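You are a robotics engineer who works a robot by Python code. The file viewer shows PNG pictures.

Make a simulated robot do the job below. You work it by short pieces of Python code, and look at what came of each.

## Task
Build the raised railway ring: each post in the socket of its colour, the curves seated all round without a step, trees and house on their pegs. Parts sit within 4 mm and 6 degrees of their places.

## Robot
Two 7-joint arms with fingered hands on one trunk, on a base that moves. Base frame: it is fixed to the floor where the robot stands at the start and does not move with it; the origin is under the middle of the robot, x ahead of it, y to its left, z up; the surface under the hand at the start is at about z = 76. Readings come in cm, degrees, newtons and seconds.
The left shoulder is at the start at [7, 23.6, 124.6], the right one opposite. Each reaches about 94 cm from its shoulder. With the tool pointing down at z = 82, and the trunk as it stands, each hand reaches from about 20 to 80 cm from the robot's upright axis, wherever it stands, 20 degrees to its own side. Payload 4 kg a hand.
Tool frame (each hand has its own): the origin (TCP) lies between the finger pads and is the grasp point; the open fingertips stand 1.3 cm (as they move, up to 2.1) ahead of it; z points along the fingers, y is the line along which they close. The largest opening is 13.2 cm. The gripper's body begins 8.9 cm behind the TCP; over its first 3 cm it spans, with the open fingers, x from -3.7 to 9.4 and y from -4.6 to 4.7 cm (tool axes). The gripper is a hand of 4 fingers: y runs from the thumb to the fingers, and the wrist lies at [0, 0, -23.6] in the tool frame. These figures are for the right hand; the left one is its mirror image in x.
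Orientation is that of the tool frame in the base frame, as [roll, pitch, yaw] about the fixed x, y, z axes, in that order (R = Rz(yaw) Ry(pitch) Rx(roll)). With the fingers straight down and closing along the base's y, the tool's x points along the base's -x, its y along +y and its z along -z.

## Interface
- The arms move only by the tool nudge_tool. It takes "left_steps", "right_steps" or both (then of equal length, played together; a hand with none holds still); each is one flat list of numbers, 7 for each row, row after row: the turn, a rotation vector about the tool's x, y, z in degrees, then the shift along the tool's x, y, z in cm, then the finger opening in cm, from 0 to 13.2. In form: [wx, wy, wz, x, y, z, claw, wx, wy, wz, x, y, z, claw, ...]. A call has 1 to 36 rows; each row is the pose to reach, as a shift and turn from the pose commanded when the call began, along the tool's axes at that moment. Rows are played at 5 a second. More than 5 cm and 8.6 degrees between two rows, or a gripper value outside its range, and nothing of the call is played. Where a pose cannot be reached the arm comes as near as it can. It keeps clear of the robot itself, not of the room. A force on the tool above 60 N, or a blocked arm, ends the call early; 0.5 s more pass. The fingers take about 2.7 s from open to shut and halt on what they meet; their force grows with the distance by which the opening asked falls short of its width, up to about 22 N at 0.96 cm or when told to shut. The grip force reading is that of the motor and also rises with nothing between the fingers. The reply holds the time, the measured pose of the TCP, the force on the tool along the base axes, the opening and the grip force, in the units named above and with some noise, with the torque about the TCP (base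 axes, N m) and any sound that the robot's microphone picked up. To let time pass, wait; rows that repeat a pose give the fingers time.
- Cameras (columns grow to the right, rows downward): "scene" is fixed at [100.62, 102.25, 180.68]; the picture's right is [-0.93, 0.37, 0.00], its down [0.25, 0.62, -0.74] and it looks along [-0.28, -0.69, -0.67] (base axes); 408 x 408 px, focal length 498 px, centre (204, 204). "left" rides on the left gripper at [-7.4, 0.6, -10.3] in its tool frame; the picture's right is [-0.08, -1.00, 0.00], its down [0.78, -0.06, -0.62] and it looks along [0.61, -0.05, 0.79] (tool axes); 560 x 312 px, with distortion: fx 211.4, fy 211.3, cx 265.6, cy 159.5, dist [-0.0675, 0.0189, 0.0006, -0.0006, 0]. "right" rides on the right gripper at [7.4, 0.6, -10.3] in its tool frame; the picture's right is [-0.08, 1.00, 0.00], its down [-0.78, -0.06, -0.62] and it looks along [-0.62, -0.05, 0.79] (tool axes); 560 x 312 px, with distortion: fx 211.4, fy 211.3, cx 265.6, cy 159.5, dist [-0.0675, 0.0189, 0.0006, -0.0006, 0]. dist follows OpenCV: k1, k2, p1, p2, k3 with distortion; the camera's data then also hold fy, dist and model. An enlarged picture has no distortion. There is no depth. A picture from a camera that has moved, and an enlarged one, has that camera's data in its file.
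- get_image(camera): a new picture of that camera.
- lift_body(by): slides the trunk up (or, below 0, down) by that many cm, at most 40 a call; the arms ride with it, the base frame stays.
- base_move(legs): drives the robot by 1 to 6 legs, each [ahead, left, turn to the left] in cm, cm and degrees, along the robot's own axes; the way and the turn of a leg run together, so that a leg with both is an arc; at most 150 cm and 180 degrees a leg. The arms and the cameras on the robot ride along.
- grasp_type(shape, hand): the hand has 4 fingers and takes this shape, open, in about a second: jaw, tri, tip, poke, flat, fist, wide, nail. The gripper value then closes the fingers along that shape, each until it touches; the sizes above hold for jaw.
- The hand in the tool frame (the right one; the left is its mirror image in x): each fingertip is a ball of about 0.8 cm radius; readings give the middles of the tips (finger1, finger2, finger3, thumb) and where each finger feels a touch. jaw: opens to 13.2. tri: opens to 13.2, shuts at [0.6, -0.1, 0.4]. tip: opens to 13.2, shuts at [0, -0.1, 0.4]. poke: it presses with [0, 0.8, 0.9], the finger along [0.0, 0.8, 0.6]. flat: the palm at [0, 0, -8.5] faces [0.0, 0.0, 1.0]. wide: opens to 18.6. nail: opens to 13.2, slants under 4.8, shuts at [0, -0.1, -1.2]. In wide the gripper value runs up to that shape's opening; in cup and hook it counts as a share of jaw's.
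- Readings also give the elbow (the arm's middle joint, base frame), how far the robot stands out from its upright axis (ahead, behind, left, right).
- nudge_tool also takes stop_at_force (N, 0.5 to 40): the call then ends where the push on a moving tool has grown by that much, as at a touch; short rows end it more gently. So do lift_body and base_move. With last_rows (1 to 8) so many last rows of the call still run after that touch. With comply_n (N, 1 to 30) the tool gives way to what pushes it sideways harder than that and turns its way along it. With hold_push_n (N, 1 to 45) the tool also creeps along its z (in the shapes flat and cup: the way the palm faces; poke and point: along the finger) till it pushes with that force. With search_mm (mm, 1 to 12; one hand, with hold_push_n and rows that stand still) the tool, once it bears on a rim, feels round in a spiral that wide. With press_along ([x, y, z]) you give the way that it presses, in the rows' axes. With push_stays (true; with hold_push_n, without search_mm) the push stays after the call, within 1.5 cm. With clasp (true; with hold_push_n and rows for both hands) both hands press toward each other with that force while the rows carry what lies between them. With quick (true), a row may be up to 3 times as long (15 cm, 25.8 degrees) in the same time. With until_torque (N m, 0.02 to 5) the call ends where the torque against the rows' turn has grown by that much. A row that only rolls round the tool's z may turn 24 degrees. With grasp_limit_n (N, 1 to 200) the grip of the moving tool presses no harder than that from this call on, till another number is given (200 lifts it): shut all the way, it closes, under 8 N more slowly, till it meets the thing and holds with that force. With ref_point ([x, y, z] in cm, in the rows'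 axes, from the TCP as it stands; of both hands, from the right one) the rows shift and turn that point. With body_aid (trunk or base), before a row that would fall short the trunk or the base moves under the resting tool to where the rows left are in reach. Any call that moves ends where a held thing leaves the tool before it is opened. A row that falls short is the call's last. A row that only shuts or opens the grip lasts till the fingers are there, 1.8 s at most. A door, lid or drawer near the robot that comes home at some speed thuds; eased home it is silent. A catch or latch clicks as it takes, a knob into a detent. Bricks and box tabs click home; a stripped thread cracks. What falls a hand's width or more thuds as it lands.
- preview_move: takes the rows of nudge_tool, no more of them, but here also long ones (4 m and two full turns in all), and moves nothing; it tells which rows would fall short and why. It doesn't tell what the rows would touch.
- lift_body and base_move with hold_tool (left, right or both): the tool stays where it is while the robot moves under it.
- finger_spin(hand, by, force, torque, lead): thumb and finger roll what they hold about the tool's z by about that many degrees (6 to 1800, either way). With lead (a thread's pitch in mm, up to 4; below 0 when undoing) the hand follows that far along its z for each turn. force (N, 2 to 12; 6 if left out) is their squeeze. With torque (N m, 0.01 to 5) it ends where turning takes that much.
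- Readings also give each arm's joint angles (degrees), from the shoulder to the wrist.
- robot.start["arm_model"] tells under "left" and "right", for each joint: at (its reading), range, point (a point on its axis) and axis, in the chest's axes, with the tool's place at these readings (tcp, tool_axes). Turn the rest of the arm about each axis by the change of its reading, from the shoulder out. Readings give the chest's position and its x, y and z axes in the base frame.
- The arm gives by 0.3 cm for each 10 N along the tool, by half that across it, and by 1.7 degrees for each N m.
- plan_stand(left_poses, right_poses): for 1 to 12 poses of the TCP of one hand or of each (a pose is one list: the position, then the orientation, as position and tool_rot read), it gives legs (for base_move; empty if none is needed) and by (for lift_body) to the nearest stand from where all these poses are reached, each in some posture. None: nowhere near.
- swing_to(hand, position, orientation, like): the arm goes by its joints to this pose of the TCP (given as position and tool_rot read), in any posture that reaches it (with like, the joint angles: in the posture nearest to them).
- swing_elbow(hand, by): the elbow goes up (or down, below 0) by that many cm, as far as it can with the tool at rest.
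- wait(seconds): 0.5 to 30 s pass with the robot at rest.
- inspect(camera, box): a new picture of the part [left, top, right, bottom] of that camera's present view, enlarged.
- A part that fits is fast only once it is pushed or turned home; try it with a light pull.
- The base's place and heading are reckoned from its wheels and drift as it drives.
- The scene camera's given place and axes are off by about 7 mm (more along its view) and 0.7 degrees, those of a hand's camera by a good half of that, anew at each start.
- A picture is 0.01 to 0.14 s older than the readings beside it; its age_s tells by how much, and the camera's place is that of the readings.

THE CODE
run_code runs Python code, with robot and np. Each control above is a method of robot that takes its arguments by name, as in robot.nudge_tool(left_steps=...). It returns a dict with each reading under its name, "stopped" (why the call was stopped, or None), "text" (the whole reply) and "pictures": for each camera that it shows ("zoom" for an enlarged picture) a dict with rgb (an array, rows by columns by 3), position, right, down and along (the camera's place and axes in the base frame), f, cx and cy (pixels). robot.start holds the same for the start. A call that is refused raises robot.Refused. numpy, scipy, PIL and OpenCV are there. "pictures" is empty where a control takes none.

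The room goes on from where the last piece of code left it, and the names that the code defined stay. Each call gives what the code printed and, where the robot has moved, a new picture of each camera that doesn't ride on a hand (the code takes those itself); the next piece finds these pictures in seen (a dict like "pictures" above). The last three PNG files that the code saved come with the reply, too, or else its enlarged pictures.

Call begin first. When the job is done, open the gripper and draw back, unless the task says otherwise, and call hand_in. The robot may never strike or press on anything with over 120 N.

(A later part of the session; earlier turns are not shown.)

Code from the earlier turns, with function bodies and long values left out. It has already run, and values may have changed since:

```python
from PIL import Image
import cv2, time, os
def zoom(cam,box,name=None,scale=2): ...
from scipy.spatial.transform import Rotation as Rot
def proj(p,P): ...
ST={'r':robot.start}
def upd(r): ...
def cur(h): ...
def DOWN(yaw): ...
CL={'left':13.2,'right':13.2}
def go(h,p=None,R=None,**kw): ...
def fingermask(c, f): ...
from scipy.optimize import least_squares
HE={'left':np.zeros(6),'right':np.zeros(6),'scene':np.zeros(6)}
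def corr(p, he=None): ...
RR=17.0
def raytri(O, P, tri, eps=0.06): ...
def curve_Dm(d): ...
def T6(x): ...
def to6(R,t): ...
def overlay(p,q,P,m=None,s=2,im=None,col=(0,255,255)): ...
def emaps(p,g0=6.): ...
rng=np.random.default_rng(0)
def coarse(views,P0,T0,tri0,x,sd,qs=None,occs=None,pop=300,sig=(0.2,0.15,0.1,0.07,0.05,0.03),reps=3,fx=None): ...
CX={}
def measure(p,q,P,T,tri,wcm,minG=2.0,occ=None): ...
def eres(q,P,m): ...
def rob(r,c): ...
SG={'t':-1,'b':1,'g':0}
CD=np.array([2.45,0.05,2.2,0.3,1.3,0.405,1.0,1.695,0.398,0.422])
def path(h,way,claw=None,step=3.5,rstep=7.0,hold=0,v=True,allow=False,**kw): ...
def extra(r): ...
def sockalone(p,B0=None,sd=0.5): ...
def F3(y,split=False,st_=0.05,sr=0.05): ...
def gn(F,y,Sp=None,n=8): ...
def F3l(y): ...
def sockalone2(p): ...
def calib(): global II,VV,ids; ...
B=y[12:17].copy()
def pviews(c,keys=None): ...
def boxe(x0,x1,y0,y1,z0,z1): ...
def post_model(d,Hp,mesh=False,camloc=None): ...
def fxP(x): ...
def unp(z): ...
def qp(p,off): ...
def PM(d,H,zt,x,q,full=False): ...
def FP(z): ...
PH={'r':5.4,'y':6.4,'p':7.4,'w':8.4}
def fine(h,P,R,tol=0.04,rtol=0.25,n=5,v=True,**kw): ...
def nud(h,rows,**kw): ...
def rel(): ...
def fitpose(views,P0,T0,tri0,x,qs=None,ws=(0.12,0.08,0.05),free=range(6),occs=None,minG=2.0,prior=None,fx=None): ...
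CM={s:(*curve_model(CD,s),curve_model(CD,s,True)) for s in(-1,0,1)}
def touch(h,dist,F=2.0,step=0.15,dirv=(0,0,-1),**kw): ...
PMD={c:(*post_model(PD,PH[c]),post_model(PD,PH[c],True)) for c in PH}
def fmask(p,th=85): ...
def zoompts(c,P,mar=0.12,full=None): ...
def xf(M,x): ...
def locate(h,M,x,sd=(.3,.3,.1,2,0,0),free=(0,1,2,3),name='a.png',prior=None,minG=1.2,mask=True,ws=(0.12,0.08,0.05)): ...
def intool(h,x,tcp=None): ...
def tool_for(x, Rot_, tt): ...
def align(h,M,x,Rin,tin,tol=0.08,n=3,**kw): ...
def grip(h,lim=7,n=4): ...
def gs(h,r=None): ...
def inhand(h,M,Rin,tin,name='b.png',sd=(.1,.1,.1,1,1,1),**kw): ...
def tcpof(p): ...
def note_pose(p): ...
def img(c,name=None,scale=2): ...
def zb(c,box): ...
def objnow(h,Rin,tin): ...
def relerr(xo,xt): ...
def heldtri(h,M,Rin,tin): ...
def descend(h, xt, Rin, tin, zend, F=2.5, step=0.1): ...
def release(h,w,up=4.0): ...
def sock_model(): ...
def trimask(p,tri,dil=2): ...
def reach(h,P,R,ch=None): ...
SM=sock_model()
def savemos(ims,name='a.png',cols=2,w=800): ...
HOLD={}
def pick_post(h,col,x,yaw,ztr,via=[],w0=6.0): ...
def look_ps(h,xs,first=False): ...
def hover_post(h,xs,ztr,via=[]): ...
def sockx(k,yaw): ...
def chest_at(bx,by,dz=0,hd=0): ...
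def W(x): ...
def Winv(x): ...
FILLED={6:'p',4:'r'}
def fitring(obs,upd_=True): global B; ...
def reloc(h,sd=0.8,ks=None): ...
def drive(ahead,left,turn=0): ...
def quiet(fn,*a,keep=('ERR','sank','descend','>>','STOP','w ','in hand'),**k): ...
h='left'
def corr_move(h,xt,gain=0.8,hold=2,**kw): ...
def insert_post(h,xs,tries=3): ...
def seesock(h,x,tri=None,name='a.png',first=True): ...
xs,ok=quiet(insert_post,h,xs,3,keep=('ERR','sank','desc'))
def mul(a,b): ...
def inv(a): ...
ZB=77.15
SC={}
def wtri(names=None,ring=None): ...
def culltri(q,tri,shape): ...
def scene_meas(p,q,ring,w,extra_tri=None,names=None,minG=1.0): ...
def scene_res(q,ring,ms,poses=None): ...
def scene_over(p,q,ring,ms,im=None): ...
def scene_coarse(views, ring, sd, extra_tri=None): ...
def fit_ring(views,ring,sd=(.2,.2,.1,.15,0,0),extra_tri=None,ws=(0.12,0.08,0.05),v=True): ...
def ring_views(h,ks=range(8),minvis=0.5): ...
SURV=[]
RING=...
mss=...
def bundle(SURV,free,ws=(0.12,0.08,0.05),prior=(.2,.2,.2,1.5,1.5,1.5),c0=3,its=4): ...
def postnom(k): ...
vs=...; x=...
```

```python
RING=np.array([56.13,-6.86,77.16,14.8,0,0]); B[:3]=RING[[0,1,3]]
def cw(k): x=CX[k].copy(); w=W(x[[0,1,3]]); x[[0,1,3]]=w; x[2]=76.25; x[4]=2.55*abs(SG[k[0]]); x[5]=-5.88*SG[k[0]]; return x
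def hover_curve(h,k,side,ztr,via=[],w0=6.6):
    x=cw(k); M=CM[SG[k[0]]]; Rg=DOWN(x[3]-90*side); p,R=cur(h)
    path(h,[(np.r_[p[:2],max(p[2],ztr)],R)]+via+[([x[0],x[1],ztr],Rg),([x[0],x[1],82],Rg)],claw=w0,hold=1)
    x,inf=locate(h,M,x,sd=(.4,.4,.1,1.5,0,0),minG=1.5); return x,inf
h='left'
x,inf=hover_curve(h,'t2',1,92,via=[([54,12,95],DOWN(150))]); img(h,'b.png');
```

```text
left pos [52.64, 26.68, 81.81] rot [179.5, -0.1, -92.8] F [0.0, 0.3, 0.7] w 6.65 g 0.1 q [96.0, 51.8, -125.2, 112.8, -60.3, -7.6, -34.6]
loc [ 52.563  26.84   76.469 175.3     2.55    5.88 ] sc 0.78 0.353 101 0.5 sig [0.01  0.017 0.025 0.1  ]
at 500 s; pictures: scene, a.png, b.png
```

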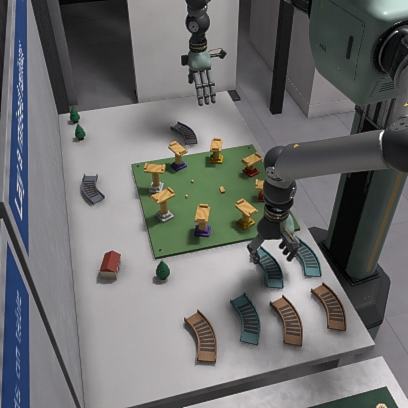

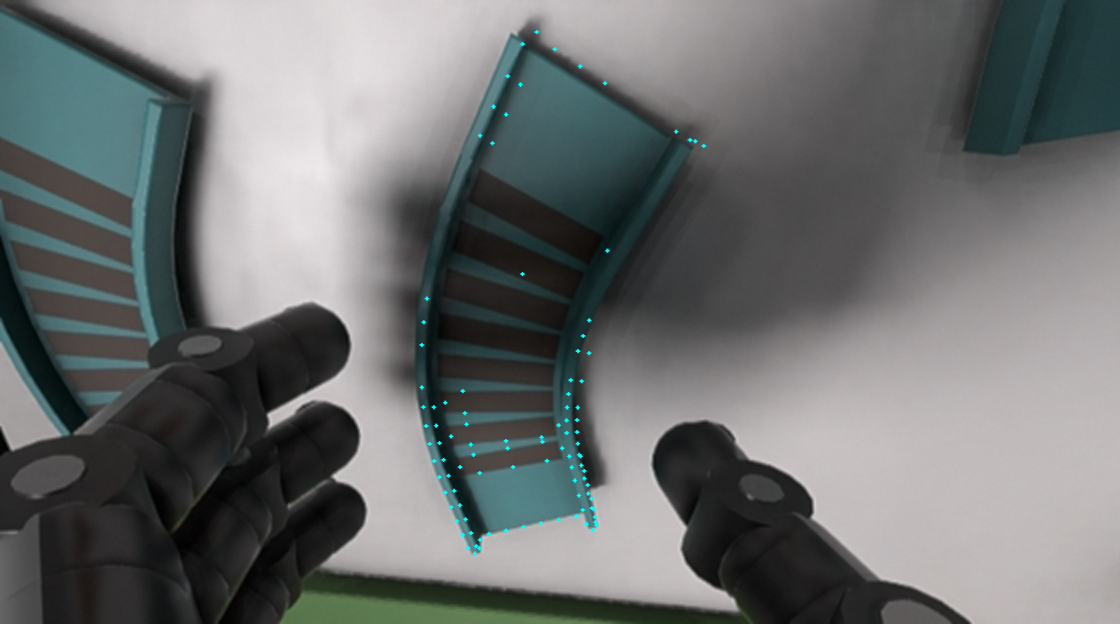

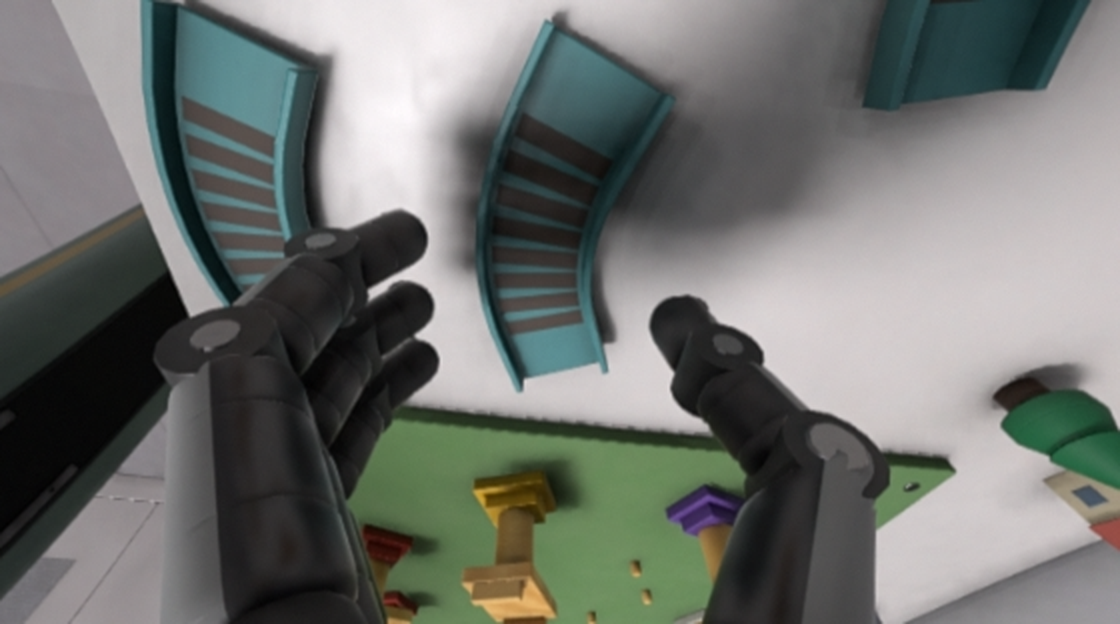

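```python
def finger_spheres(h,tips):
    out=[]
    for i,t in enumerate(tips):
        x,y,z=t
        if i<3: ch=[(np.array([x,y,z]),0.92),(np.array([x,0.85*y+1.75,-1.85]),1.15),(np.array([x,0.55*y+3.3,-5.1]),1.35),(np.array([x,3.6,-9.5]),1.4)]
        else: ch=[(np.array([x,y,z]),0.95),(np.array([x,0.85*y-1.15,-1.9]),1.2),(np.array([x,0.55*y-3.65,-4.85]),1.4),(np.array([x,-3.8,-9.3]),1.4)]
        for (a,ra),(b,rb) in zip(ch[:-1],ch[1:]):
            for s in np.linspace(0,1,8): out.append(np.r_[a+(b-a)*s,ra+(rb-ra)*s])
    return np.array(out)
def fmask(p,th=None):
    h=p['cam']; q=corr(p); tp,tR=p['tcp']; S=finger_spheres(h,p.get('tips') or ST['r'][h+'_fingertips']); C=S[:,:3]@tR.T+tp
    m=np.zeros(p['rgb'].shape[:2],np.uint8); th_=np.linspace(0,2*np.pi,20,endpoint=False)
    for c,r in zip(C,S[:,3]):
        d=c-q['position']; d/=np.linalg.norm(d); a=np.cross(d,q['down']); a/=np.linalg.norm(a); b=np.cross(d,a)
        P=c+r*(np.cos(th_)[:,None]*a+np.sin(th_)[:,None]*b)
        if ((P-q['position'])@q['along']).min()<0.5: continue
        q2=dict(q); q2['dist']=None
        cv2.fillConvexPoly(m,np.round(np.clip(proj(q2,P),-8000,8000)).astype(np.int32),1)
    return m.astype(bool)
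def zb(c,box):
    p=robot.inspect(camera=c,box=box)['pictures']['zoom']; p['cam']=c; note_pose(p)
    if c!='scene': p['tips']=ST['r'][c+'_fingertips']
    return p
x=cw('t2'); x,inf=locate(h,CM[-1],x,sd=(.4,.4,.1,1.5,0,0),minG=1.2,name=None)
def outline(im,m):
    cs,_=cv2.findContours(cv2.resize(m.astype(np.uint8),im.shape[1::-1],interpolation=cv2.INTER_NEAREST),cv2.RETR_LIST,cv2.CHAIN_APPROX_SIMPLE); cv2.drawContours(im,cs,-1,(255,0,0),1); return im
Image.fromarray(outline(inf['im'],fmask(inf['p']))).save('a.png')
p=zb(h,[60,40,500,312]); Image.fromarray(outline(cv2.resize(p['rgb'],None,fx=2,fy=2),fmask(p))).save('b.png')
```

```text
loc [ 52.392  26.753  76.377 176.973   2.55    5.88 ] sc 0.83 0.154 185 0.72 sig [0.004 0.013 0.018 0.062]
at 500 s; pictures: a.png, b.png
```

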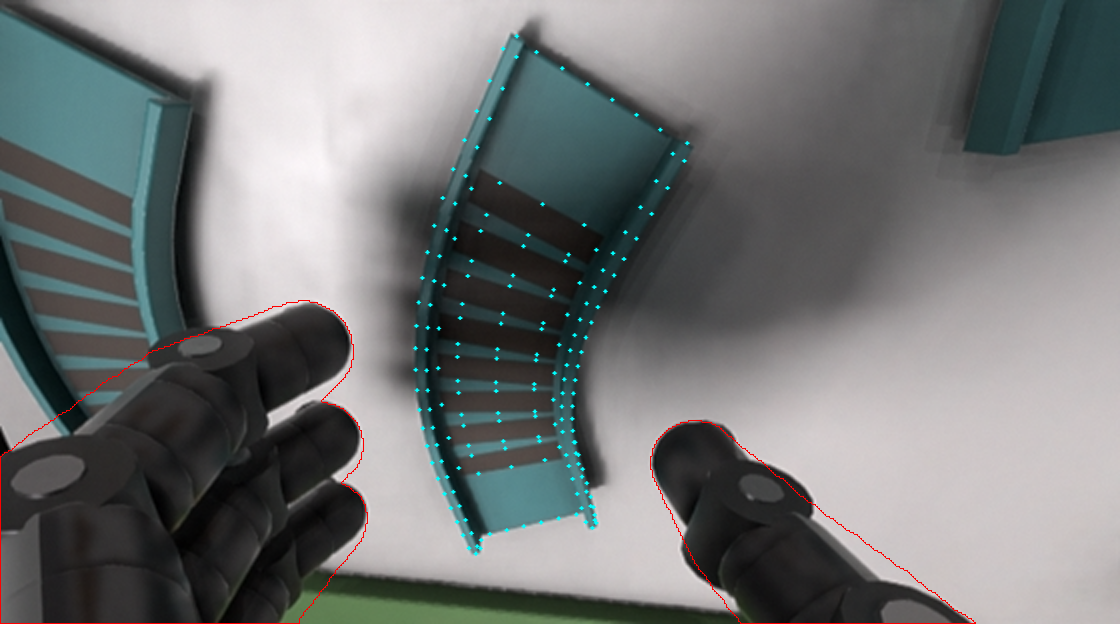

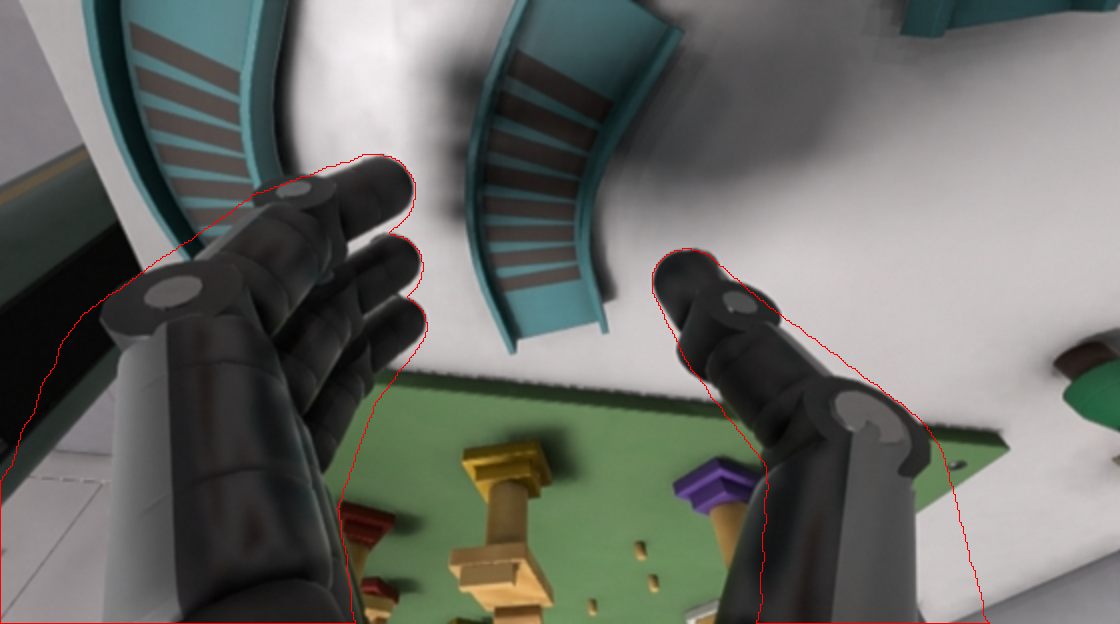

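```python
def curve_toolpose(x,side,z,dy=0.05):
    Rg=DOWN(x[3]-90*side); c=np.array(x[:3])+T6(x)[0]@[0,0,0.7]
    return np.r_[c[:2]-Rg[:2,1]*(dy if side>0 else -0.15),z],Rg
def grab_curve(h,x,M,side,lim=7,tilt=None):
    for i in range(3):
        P,R=curve_toolpose(x,side,x[2]+2.0); go(h,P,R,step=1.5,hold=1,v=False)
        x,inf=locate(h,M,x,sd=(.15,.15,.08,.5,0,0),name=None); P,R=curve_toolpose(x,side,x[2]+2.0); e=cur(h)[1].T@(P-cur(h)[0]); print('ERR',e)
        if np.abs(e[:2]).max()<0.12: break
    r=touch(h,1.4,2.0,0.1); assert r['stopped']
    x,inf=locate(h,M,x,sd=(.15,.15,.08,.5,0,0),name=None); dz=cur(h)[0][2]-x[2]; print('ERR touch dz',dz); assert dz<1.45
    P,R=curve_toolpose(x,side,cur(h)[0][2]+0.15); go(h,P,R,hold=1,v=False)
    go(h,claw=5.3,v=False); img(h); Rin,tin=intool(h,x); r=grip(h,lim); assert 3.6<r[h+'_width']<4.6
    p,R=cur(h); go(h,p+[0,0,2.5],R,step=0.8,hold=1,v=False); img(h)
    Rin,tin,inf=inhand(h,M,Rin,tin,name='a.png',sd=(.12,.12,.12,1.5,1.5,1.5)); gs(h); HOLD[h]=[M,Rin,tin]
grab_curve(h,x,CM[-1],1); zoom('scene',[225,205,315,295],'b.png',1.5);
```

```text
loc [ 52.434  26.72   76.428 177.149   2.55    5.88 ] sc 0.78 0.148 187 0.78 sig [0.004 0.011 0.013 0.064]
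ERR [ 0.143 -0.034  0.074]
loc [ 52.51   26.611  76.383 177.081   2.55    5.88 ] sc 0.78 0.15 187 0.74 sig [0.004 0.011 0.013 0.064]
ERR [-0.033 -0.026  0.023]
  >> stopped in row 11 (left hand): the force on the tool changed by as much as was asked; the commanded pose now lies on the row's line, as far along as the tool got
touch: stopped in row 11 (left hand): the force on the tool changed by as much as was asked; the commanded pose now lies on the row's line, as far along as the tool got [52.42, 26.78, 77.37] [-0.5, 0.2, -0.2] [-0.03, -0.01, 0.01]
loc [ 52.517  26.727  76.416 177.125   2.55    5.88 ] sc 0.76 0.142 186 0.73 sig [0.004 0.011 0.012 0.065]
ERR touch dz 1.1485915627377068
w 3.85 g 7.1 F [0.1, 0.5, 0.3] tips [[-2.26, 2.65, 0.5], [-0.03, 2.81, 0.65], [2.32, 2.63, 0.47], [0.0, -2.84, 0.35]] touch ['left_touch: [[-2.15, 2.0, 0.48], [0.04, 2.2, 0.49], [2.24, 1.91, 0.49], [-0.05, -2.14, 0.37]]']
loc [ 52.412  26.61   78.959 177.3     3.605   5.707] sc 0.78 0.18 164 0.73 sig [0.008 0.013 0.02  0.071 0.429 0.175]
   in hand [ 0.173 -0.079  1.247] tilt [ 0.943 -0.219 -0.255]
w 3.85 g 7.1 F [-0.2, 0.4, -0.7] tips [[-2.26, 2.65, 0.5], [-0.03, 2.81, 0.65], [2.32, 2.63, 0.47], [0.0, -2.84, 0.35]] touch ['left_touch: [[-2.19, 2.01, 0.49], [0.15, 2.22, 0.51], [2.2, 2.06, 0.44], [-0.07, -2.17, 0.42]]']
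at 509 s; pictures: scene, a.png, b.png
```

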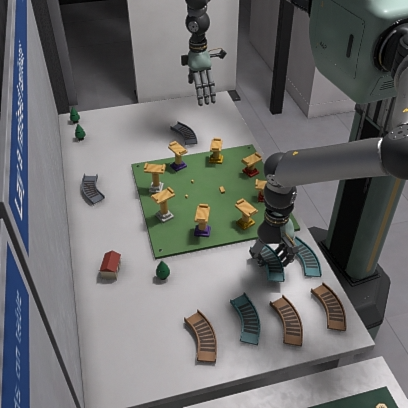

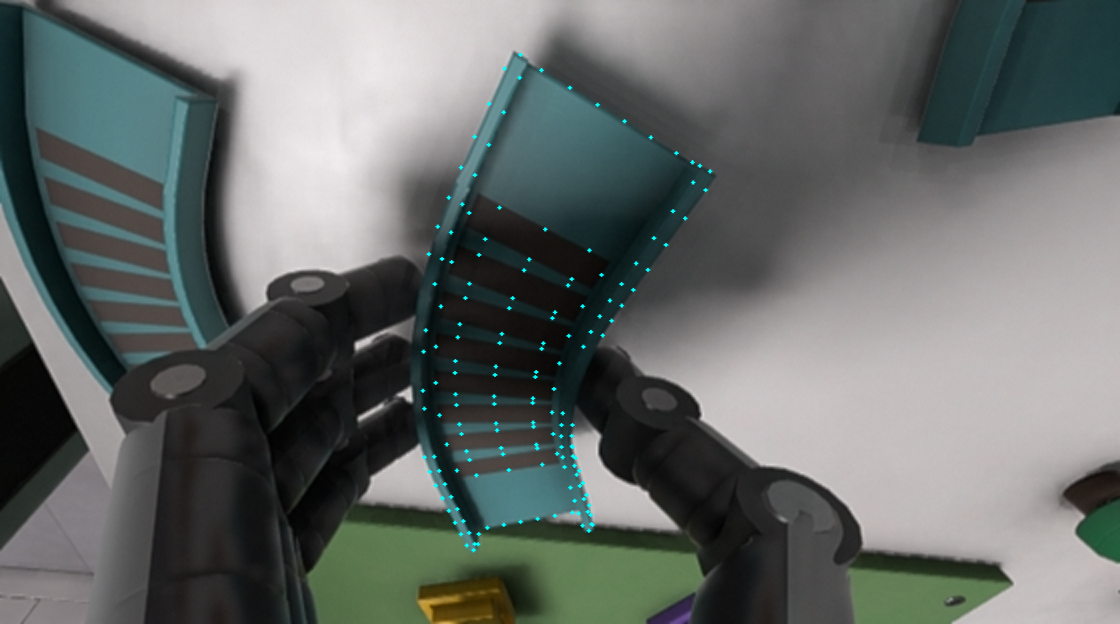

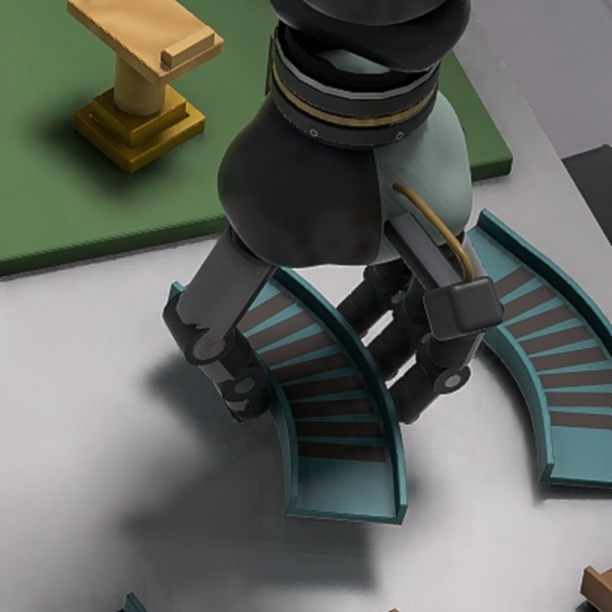

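```python
def cnom(j,dr=0,dt=0):
    a=45*j+22.5; z=(PH[FILLED[j]]+PH[FILLED[(j+1)%8]])/2
    return mul([0,0,z,a,0,0],[curve_Dm(CD)+dr,dt,0,0,0,0])
def ring_views(h,ks=range(8),minvis=0.3,xtri=None,nmax=8):
    f=img(h); f['tips']=ST['r'][h+'_fingertips']; q=corr(f); m=fmask(f); out=[]; cand=[]; tri=wtri() if xtri is None else np.r_[wtri(),xtri]
    for k in ks:
        P=np.r_[xf(SM,mul(RING,SC['s%d'%k][1]))[::3],xf(SC['P%d'%k][0],mul(RING,SC['P%d'%k][1]))]
        ok=((P-q['position'])@q['along'])>4; uv=proj(q,P); ok&=(uv[:,0]>0)&(uv[:,0]<559)&(uv[:,1]>0)&(uv[:,1]<311); ok[ok]=m[uv[ok,1].astype(int),uv[ok,0].astype(int)]==0
        ok[ok]=~raytri(q['position'],P[ok],tri)
        if ok.mean()>minvis*0.4: cand.append((np.linalg.norm(P.mean(0)-cur(h)[0]),k,P[ok]))
    for d,k,P in sorted(cand,key=lambda c:c[0])[:nmax]: p=zoompts(h,P,mar=0.15,full=f); p['k']=k; p['xtri']=xtri; out.append(p)
    return out
def inhand_curve(h,sd=None):
    M,Rin,tin=HOLD[h]; img(h); x=objnow(h,Rin,tin); P=xf(M,x); f=img(h)
    vs=[zoompts(h,P[M[0][:,1]>-1],mar=0.08,full=f),zoompts(h,P[M[0][:,1]<1],mar=0.08,full=f)]; occ=[fmask(p) for p in vs]
    if sd is not None: x,sc=coarse(vs,*M,x,sd,occs=occ,sig=(0.12,0.07,0.04,0.025))
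    x,inf=fitpose(vs,*M,x,occs=occ,minG=1.2,ws=(0.1,0.07,0.05),prior=(.3,.3,.3,1,1,1)); Rn,tn=intool(h,x)
    print('   in hand',tn,'d',tn-tin,np.degrees(Rot.from_matrix(Rn@Rin.T).as_rotvec()),inf['med'],inf['inl']); HOLD[h]=[M,Rn,tn]
    return x,[overlay(p,corr(p),xf(M,x),m,col=(255,255,0)) for p,m in zip(vs,inf['ms'])]
def ends(xo,xt):
    # errors of the two ends (radial, tangential, up) 
    out=[]
    for s in (-1,1):
        e=mul([-curve_Dm(CD),0,0,s*22.5,0,0],[RR,0,0,0,0,0]); out.append(relerr(mul(xo,e),mul(xt,e))[0])
    return out
def look_curve(h,j,sd=(.15,.15,.1,.1,0,0),sdh=None,nmax=4):
    global RING
    x,ims=inhand_curve(h,sdh); xtri=heldtri(h,*HOLD[h]); vs=ring_views(h,xtri=xtri,nmax=nmax)
    rg,mss=fit_ring(vs,RING,sd,xtri); RING=rg.copy(); RING[4:]=0
    xr=mul(inv(rg),x); e,a=relerr(xr,cnom(j)); en=ends(xr,cnom(j)); print('ERR',e,a,'ends',en[0],en[1],[p['k'] for p in vs])
    savemos(ims+[scene_over(p,corr(p),rg,ms) for p,ms in zip(vs,mss)],'a.png',3,620)
    return rg,xr
def above(h,j,ztr,via=[],up=1.8):
    M,Rin,tin=HOLD[h]; P,R=tool_for(mul(RING,cnom(j))+[0,0,up,0,0,0],Rin,tin); p,R0=cur(h)
    path(h,[(np.r_[p[:2],max(ztr,p[2])],R0)]+via+[([P[0],P[1],max(ztr,P[2])],R),(P,R)],hold=2)
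above(h,2,90)
rg,xr=look_curve(h,2,sd=(.25,.25,.1,.2,0,0),sdh=(.05,.05,.05,.5,.5,.5)); img(h,'b.png');
```

```text
left pos [45.75, 7.08, 86.18] rot [176.2, 5.9, -142.7] F [0.3, -0.2, -1.3] w 3.85 g 6.9 q [97.5, 15.2, -118.5, 122.7, -70.6, -8.4, -37.3]
   in hand [ 0.178 -0.098  1.226] d [ 0.005 -0.019 -0.021] [ 0.466 -0.194 -0.098] 0.129 0.84
ring [55.994 -6.915 77.104 14.772  0.081 -0.046] med 0.170 235 inl 0.80 sig [0.006 0.009 0.016 0.018 0.048 0.035]
ERR [-0.15  -0.203  1.89 ] [-0.087  0.445  0.004] ends [-0.06  -0.245  1.913] [-0.217 -0.13   1.893] [2, 4, 5]
at 512 s; pictures: scene, a.png, b.png
```

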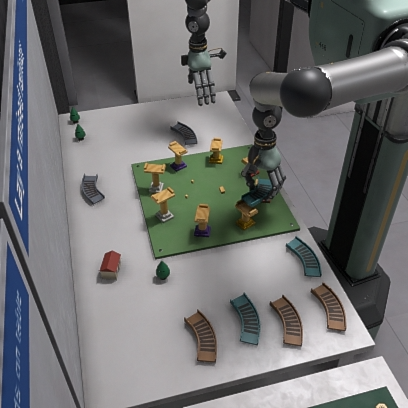

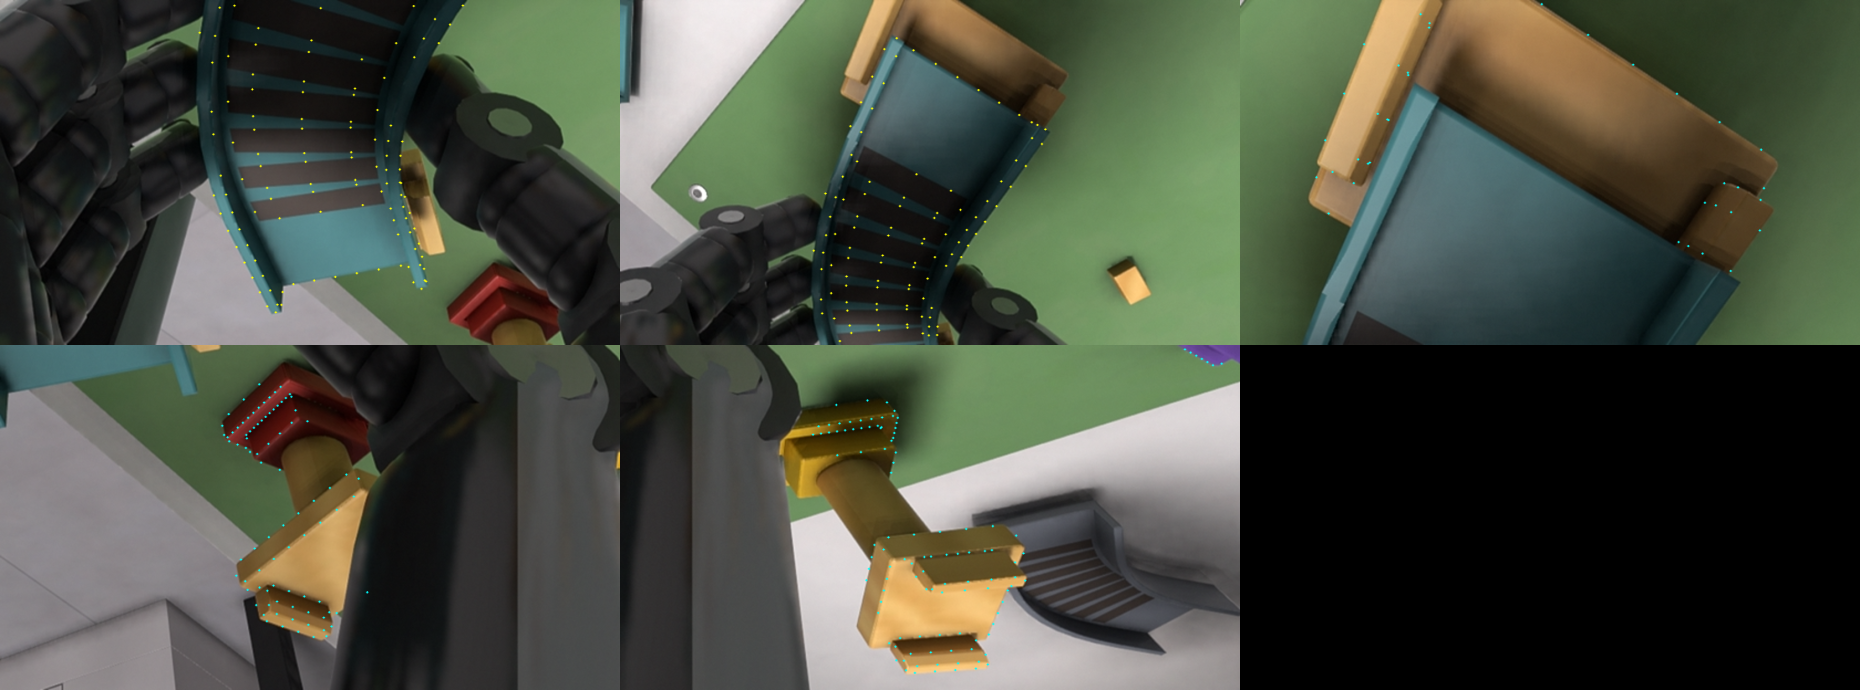

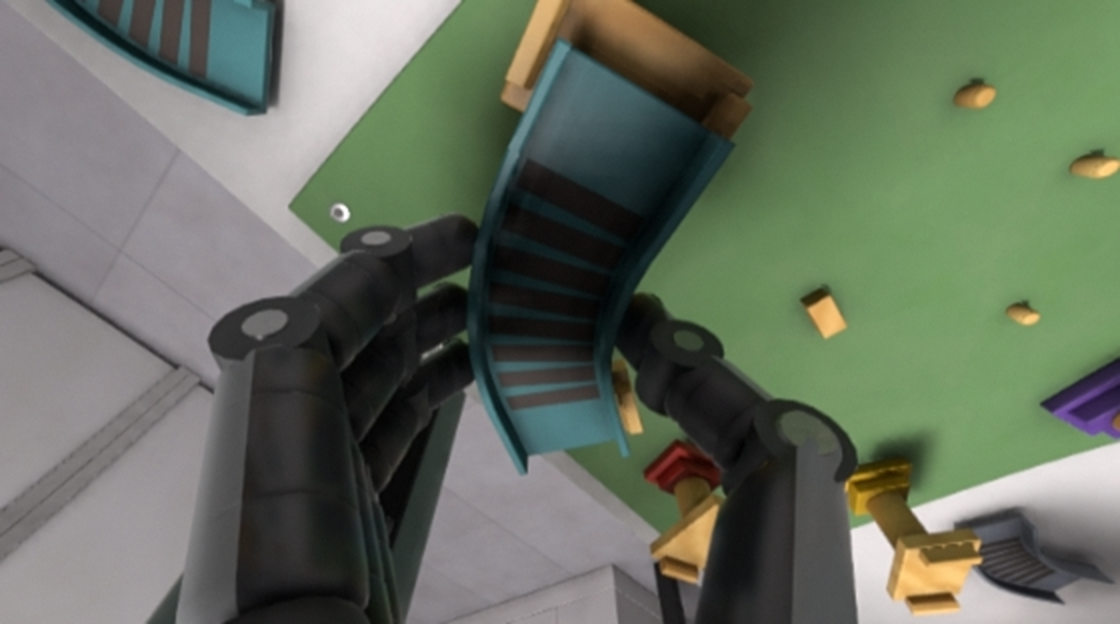

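```python
def servo_curve(h,j,rg,xr,tgt,up,tol=0.06,n=4,F=3,ttol=None):
    for i in range(n):
        r=corr_move(h,mul(rg,tgt+np.array([0,0,up,0,0,0])),stop_at_force=F,allow=True)
        rg,xr=look_curve(h,j); en=ends(xr,tgt); e,a=relerr(xr,tgt)
        if r['stopped']: print('ERR contact')
        if max(abs(en[0][0]),abs(en[1][0]))<tol*1.3 and max(abs(en[0][1]),abs(en[1][1]))<(ttol or tol) and np.abs(a[:2]).max()<0.8: break
    return rg,xr
def setdown(h,j,rg,xr,tgt,F=2.0):
    M,Rin,tin=HOLD[h]; p,R=cur(h); e,a=relerr(xr,tgt)
    r=touch(h,e[2]+0.3,F,0.06); return look_curve(h,j)
K=('ERR','touch','>>')
tgt=cnom(2,0.02)
rg,xr=quiet(servo_curve,h,2,rg,xr,tgt,1.1,tol=0.09,keep=K)
rg,xr=quiet(servo_curve,h,2,rg,xr,tgt,0.25,tol=0.05,n=6,keep=K)
```

```text
ERR [0.074 0.002 1.104] [-0.227  0.722  0.059] ends [0.075 0.031 1.153] [ 0.062 -0.026  1.101] [2, 3, 4, 5]
ERR [ 0.077 -0.013  0.331] [0.106 0.014 0.076] ends [0.085 0.019 0.319] [ 0.058 -0.041  0.343] [2, 3, 4, 5]
ERR [0.041 0.022 0.281] [ 0.098 -0.176  0.083] ends [0.039 0.037 0.264] [0.036 0.006 0.286] [2, 3, 4, 5]
at 515 s; pictures: scene, a.png
```

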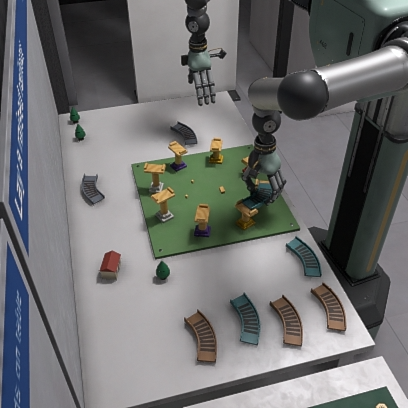

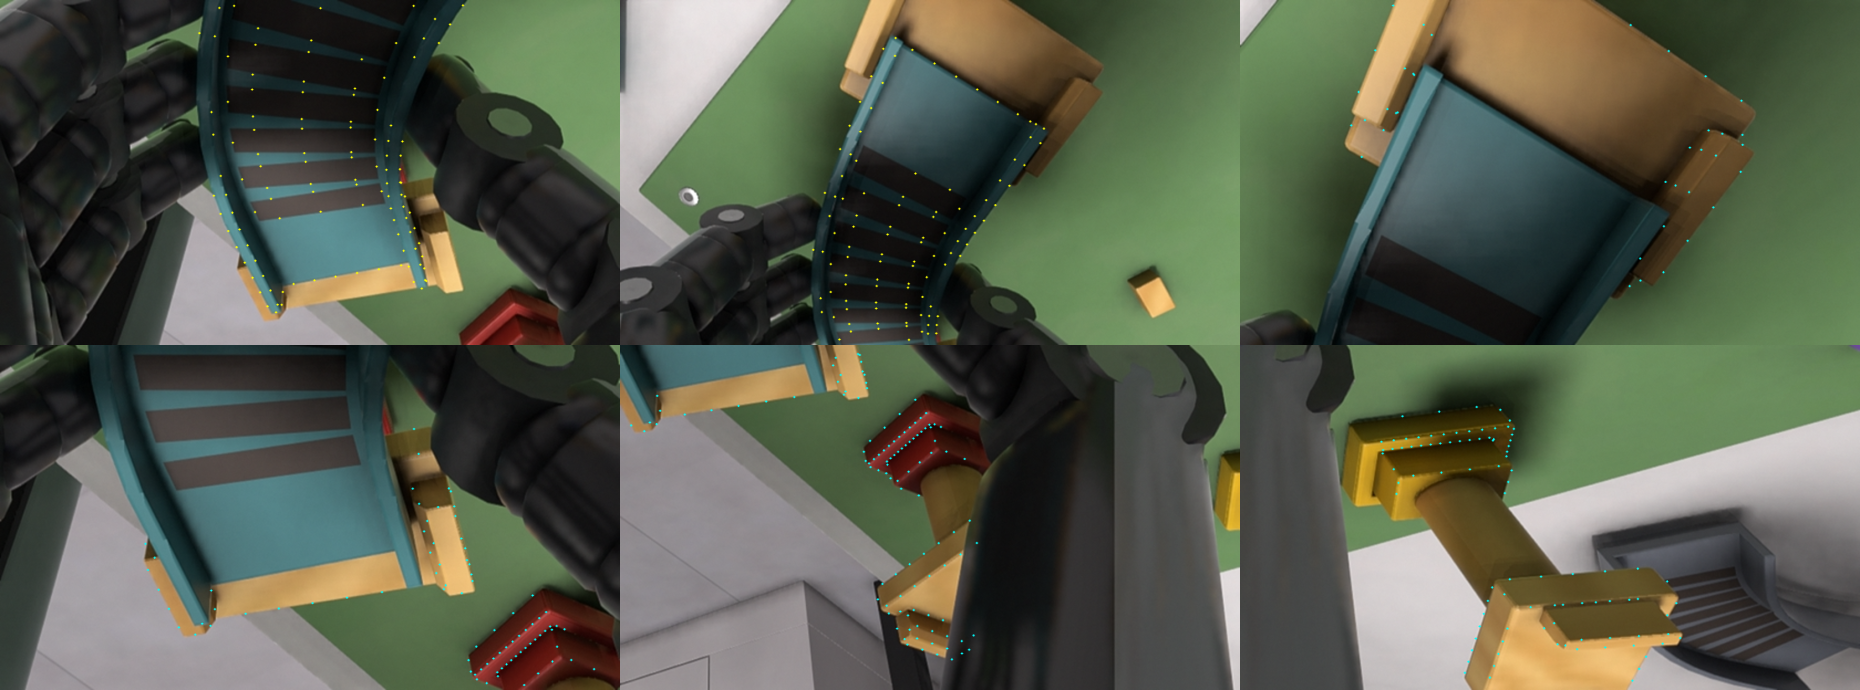

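```python
rg,xr=quiet(setdown,h,2,rg,xr,tgt,keep=K+('in hand',)); r=upd(robot.wait(seconds=0.5)); print(r[h+'_mean force'])
```

```text
>> stopped in row 6 (left hand): the force on the tool changed by as much as was asked; the commanded pose now lies on the row's line, as far along 
touch: stopped in row 6 (left hand): the force on the tool changed by as much as was asked; the commanded pose now lies on the row's line, as far alon
   in hand [ 0.171 -0.16   1.201] d [ 0.002 -0.066 -0.012] [-0.007 -0.192 -0.198] 0.13 0.79
ERR [0.001 0.189 0.12 ] [-0.091 -0.104  0.281] ends [-0.039  0.179  0.127] [0.04  0.178 0.106] [2, 3, 4, 5]
[-0.41, 0.06, 0.53]
at 517 s; pictures: scene, a.png
```

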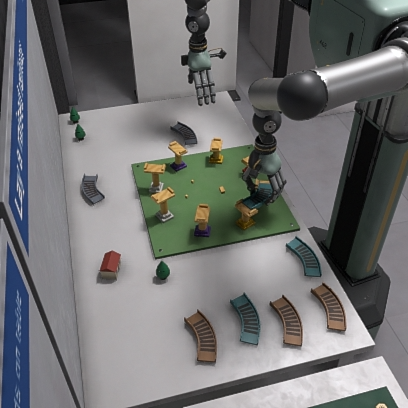

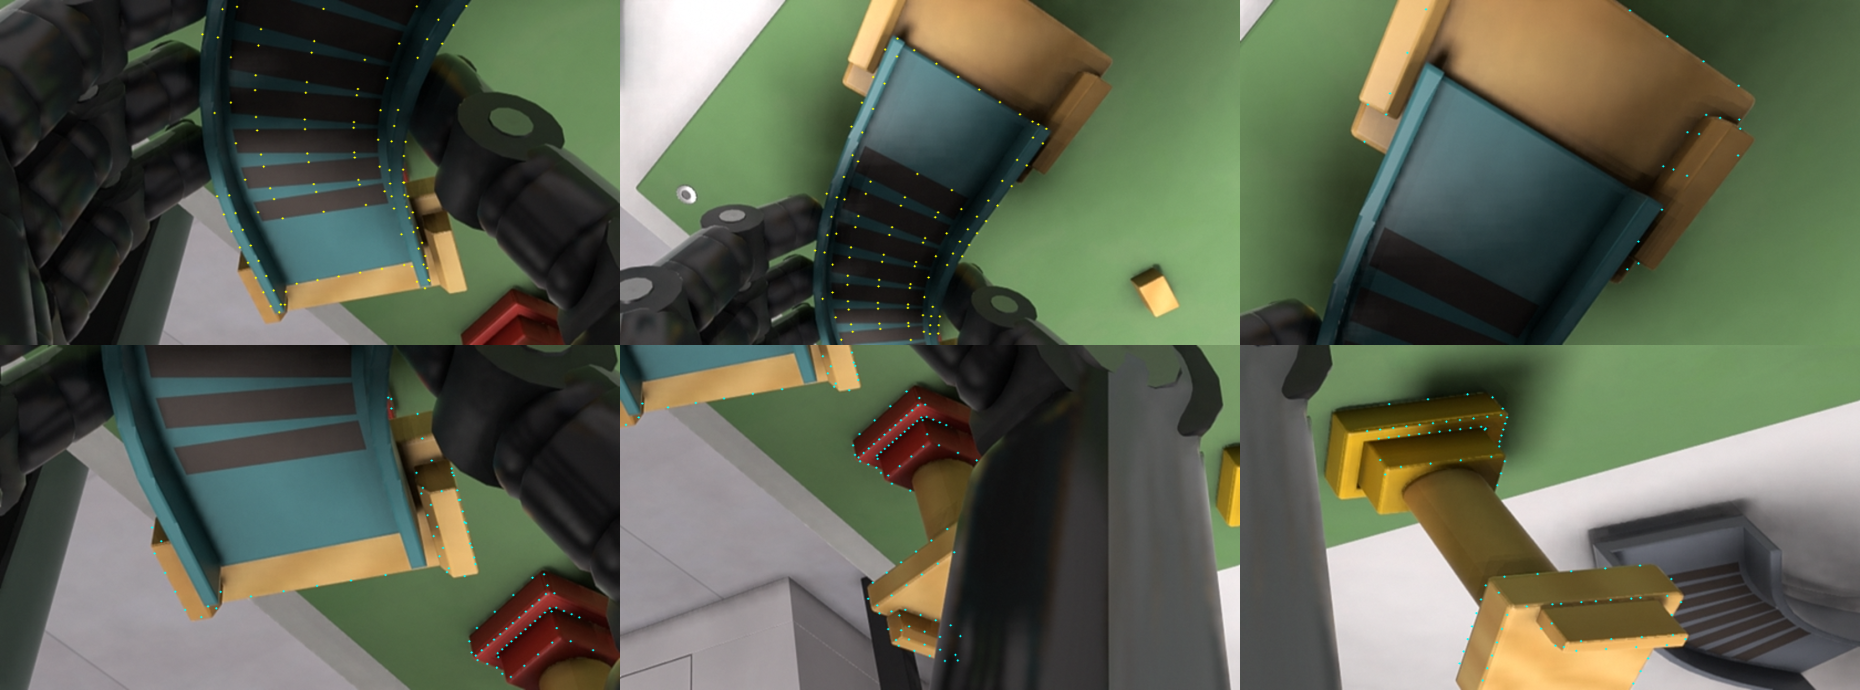

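```python
f=img('scene'); 
# rough: socket centres picked by eye in the start picture
px={0:(164.5,215.5),1:(202.5,231),2:(245.5,222.5),3:(264.5,197),4:(251,171.5),5:(216,159),6:(178.5,165.5),7:(156.5,187.5)}
Pw=np.array([mul(RING,SC['s%d'%k][1])[:3] for k in px]); U=np.array(list(px.values()))
s=least_squares(lambda he:np.r_[(proj(corr(f,he),Pw)-U).ravel(),he[:3]/1.0*0.5,he[3:]/0.7*0.5],np.zeros(6)); print(s.x,np.abs(s.fun[:16]).max()); HE['scene']=s.x
def scene_views(ks):
    f=img('scene'); out=[]
    for k in ks:
        u,v=proj(corr(f),mul(RING,SC['P%d'%k][1])[:3]+[0,0,4]); out.append(zb('scene',[int(u-34),int(v-34),int(u+34),int(v+34)]))
    return out
vs=scene_views([0,1,2,4,6]); rg2,mss=fit_ring(vs,RING,sd=(.4,.4,.05,.4,0,0))
savemos([scene_over(p,corr(p),rg2,ms) for p,ms in zip(vs,mss)],'a.png',3,600)
```

```text
[-0.929 -0.175  0.744 -0.604 -0.038  0.649] 0.34085166372898357
ring [56.135 -6.961 77.352 15.164 -0.06  -0.184] med 0.225 1478 inl 0.66 sig [0.007 0.017 0.015 0.009 0.013 0.013]
at 517 s; pictures: a.png
```

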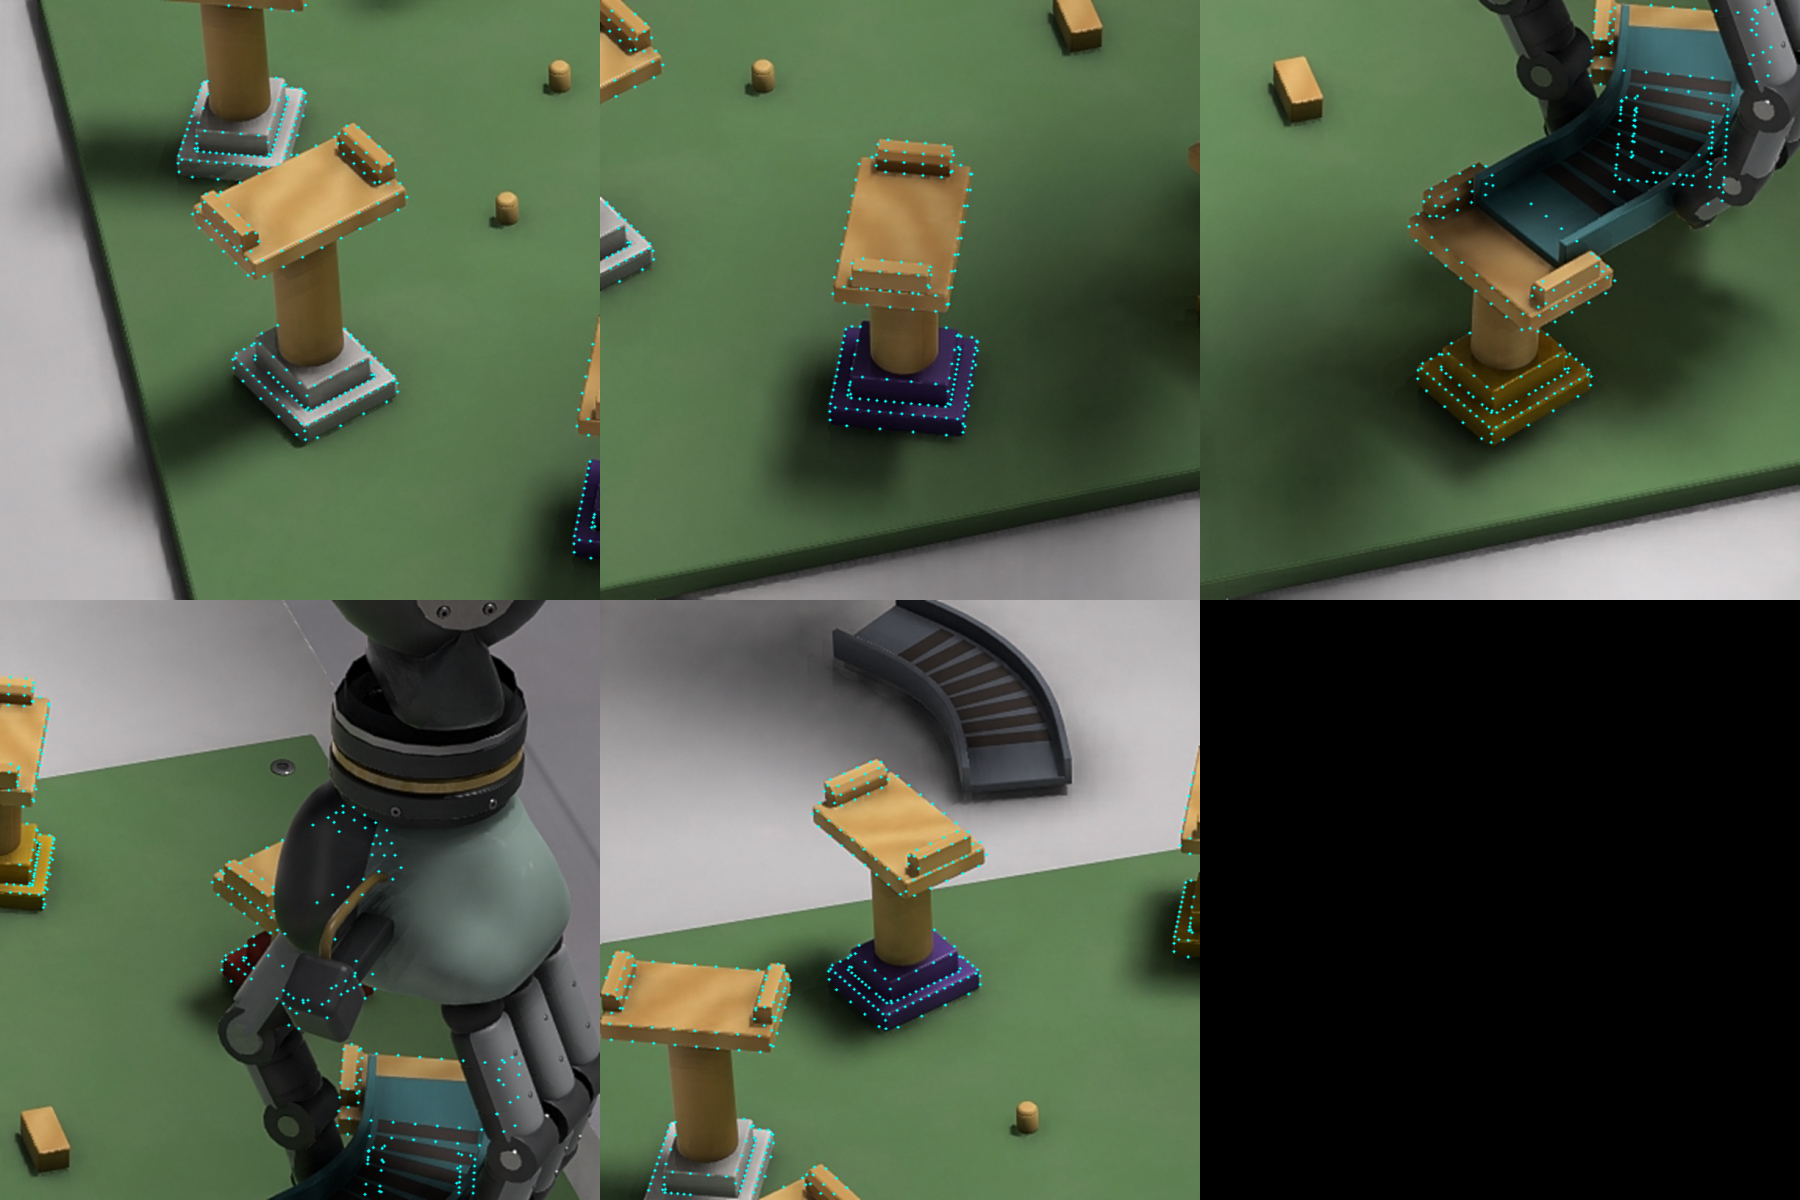

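```python
def inring(q,rg):
    R,t=T6(rg); q=dict(q); q['position']=R.T@(q['position']-t)
    for k in('right','down','along'): q[k]=R.T@q[k]
    return q
def calib_scene(vs,x,xtri=None,names=None):
    qs=[corr(p) for p in vs]
    for w in (0.12,0.1,0.08):
        mss=[scene_meas(p,q,x,w,xtri,names) for p,q in zip(vs,qs)]
        F=lambda u:np.concatenate([scene_res(q,u,ms) for q,ms in zip(qs,mss)])
        s=least_squares(lambda u:rob(F(u),0.25),x,max_nfev=15,x_scale='jac'); x=s.x
    r=F(x); print(x,np.median(np.abs(r)),len(r)); return x
vs=scene_views([0,1,2,5,6,7]); RS=calib_scene(vs,rg2,None,[a+str(k) for a in 'sP' for k in (0,1,2,5,6,7)])
def hand_mask(p,q,h):
    # q in the present base frame; fingers + palm + wrist of hand h
    tp,tR=cur(h); sx=1 if h=='right' else -1
    S=np.r_[finger_spheres(h,ST['r'][h+'_fingertips']),[[0,0,-z,5.3] for z in (11.5,14,17,20,24,28)],[[sx*x,0.6,-11.5,2.0] for x in (4,6,7.6)]]
    m=np.zeros(p['rgb'].shape[:2],np.uint8); C=S[:,:3]@tR.T+tp; dep=(C-q['position'])@q['along']
    for uv,r,d in zip(proj(q,C),S[:,3],dep):
        if d>3: cv2.circle(m,(int(uv[0]),int(uv[1])),int(r*1.12*q['f']/d+1),1,-1)
    return m.astype(bool)
def fromring(q,rg):
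    R,t=T6(rg); q=dict(q); q['position']=R@q['position']+t
    for k in('right','down','along'): q[k]=R@q[k]
    return q
def scene_curve_views(M,xr,hands=('left','right')):
    f=img('scene'); q=inring(corr(f),RS); P=xf(M,xr); uv=proj(q,P); c=(uv.min(0)+uv.max(0))/2; s=max(34,(uv.max(0)-uv.min(0)).max()/2+3)
    p=zb('scene',[int(c[0]-s),int(c[1]-s),int(c[0]+s),int(c[1]+s)]); q=inring(corr(p),RS)
    occ=np.zeros(p['rgb'].shape[:2],bool)
    for hh in hands: occ|=hand_mask(p,fromring(q,RING),hh)
    return p,q,occ
def fit_in_ring(views,qs,occs,M,xr,skip=(),ws=(0.1,0.07,0.05),prior=(.3,.3,.3,1,1,1)):
    x=np.array(xr,float); x0=x.copy(); other=wtri([n for n in SC if n not in skip],np.zeros(6))
    for w in ws:
        R,t=T6(x); P=M[0]@R.T+t; tri=np.r_[M[2]@R.T+t,other]
        ms=[measure(p,q,P,M[1]@R.T,culltri(q,tri,p['rgb'].shape),w,1.2,o) for p,q,o in zip(views,qs,occs)]
        F=lambda u:[eres(q,xf(M,u),m) for q,m in zip(qs,ms)]
        s=least_squares(lambda u:np.r_[rob(np.concatenate(F(u)),w*3),(u-x0)/np.array(prior)*0.3],x,max_nfev=12,x_scale='jac'); x=s.x
    print('   fit',[(len(r),round(float(np.median(np.abs(r))),2)) for r in F(x) if len(r)])
    return x,[overlay(p,q,xf(M,x),m,col=(255,255,0)) for p,q,m in zip(views,qs,ms)]
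rg,xr=look_curve(h,2); M=HOLD[h][0]
f=img(h); P=xf(M,mul(rg,xr)); hv=[zoompts(h,P[M[0][:,1]>-1],mar=0.08,full=f),zoompts(h,P[M[0][:,1]<1],mar=0.08,full=f)]
p,q,occ=scene_curve_views(M,xr)
x2,ims=fit_in_ring(hv+[p],[inring(corr(v),rg) for v in hv]+[q],[fmask(v) for v in hv]+[occ],M,xr); print(relerr(x2,cnom(2)),ends(x2,cnom(2)))
x3,_=fit_in_ring([p],[q],[occ],M,xr,prior=(.3,.3,.3,1,1,1)); print(relerr(x3,cnom(2)))
Image.fromarray(outline(ims[2],occ)).save('b.png')
```

```text
[56.134 -6.968 77.346 15.179 -0.071 -0.195] 0.1824352528705803 1665
   in hand [ 0.168 -0.157  1.196] d [-0.003  0.002 -0.005] [-0.075 -0.035 -0.039] 0.135 0.78
ring [56.156 -6.867 77.108 14.898  0.033  0.007] med 0.157 334 inl 0.81 sig [0.005 0.01  0.012 0.022 0.041 0.026]
ERR [0.012 0.187 0.127] [-0.136 -0.164  0.338] ends [-0.021  0.182  0.138] [0.043 0.173 0.107] [2, 3, 4, 5]
   fit [(107, 0.11), (108, 0.19), (137, 0.17)]
(array([0.009, 0.191, 0.111]), array([ 0.018, -0.744,  0.317])) [array([-0.028,  0.185,  0.086]), array([0.045, 0.178, 0.09 ])]
   fit [(142, 0.13)]
(array([-0.007,  0.198,  0.092]), array([-0.107, -0.892,  0.423]))
at 517 s; pictures: a.png, b.png
```

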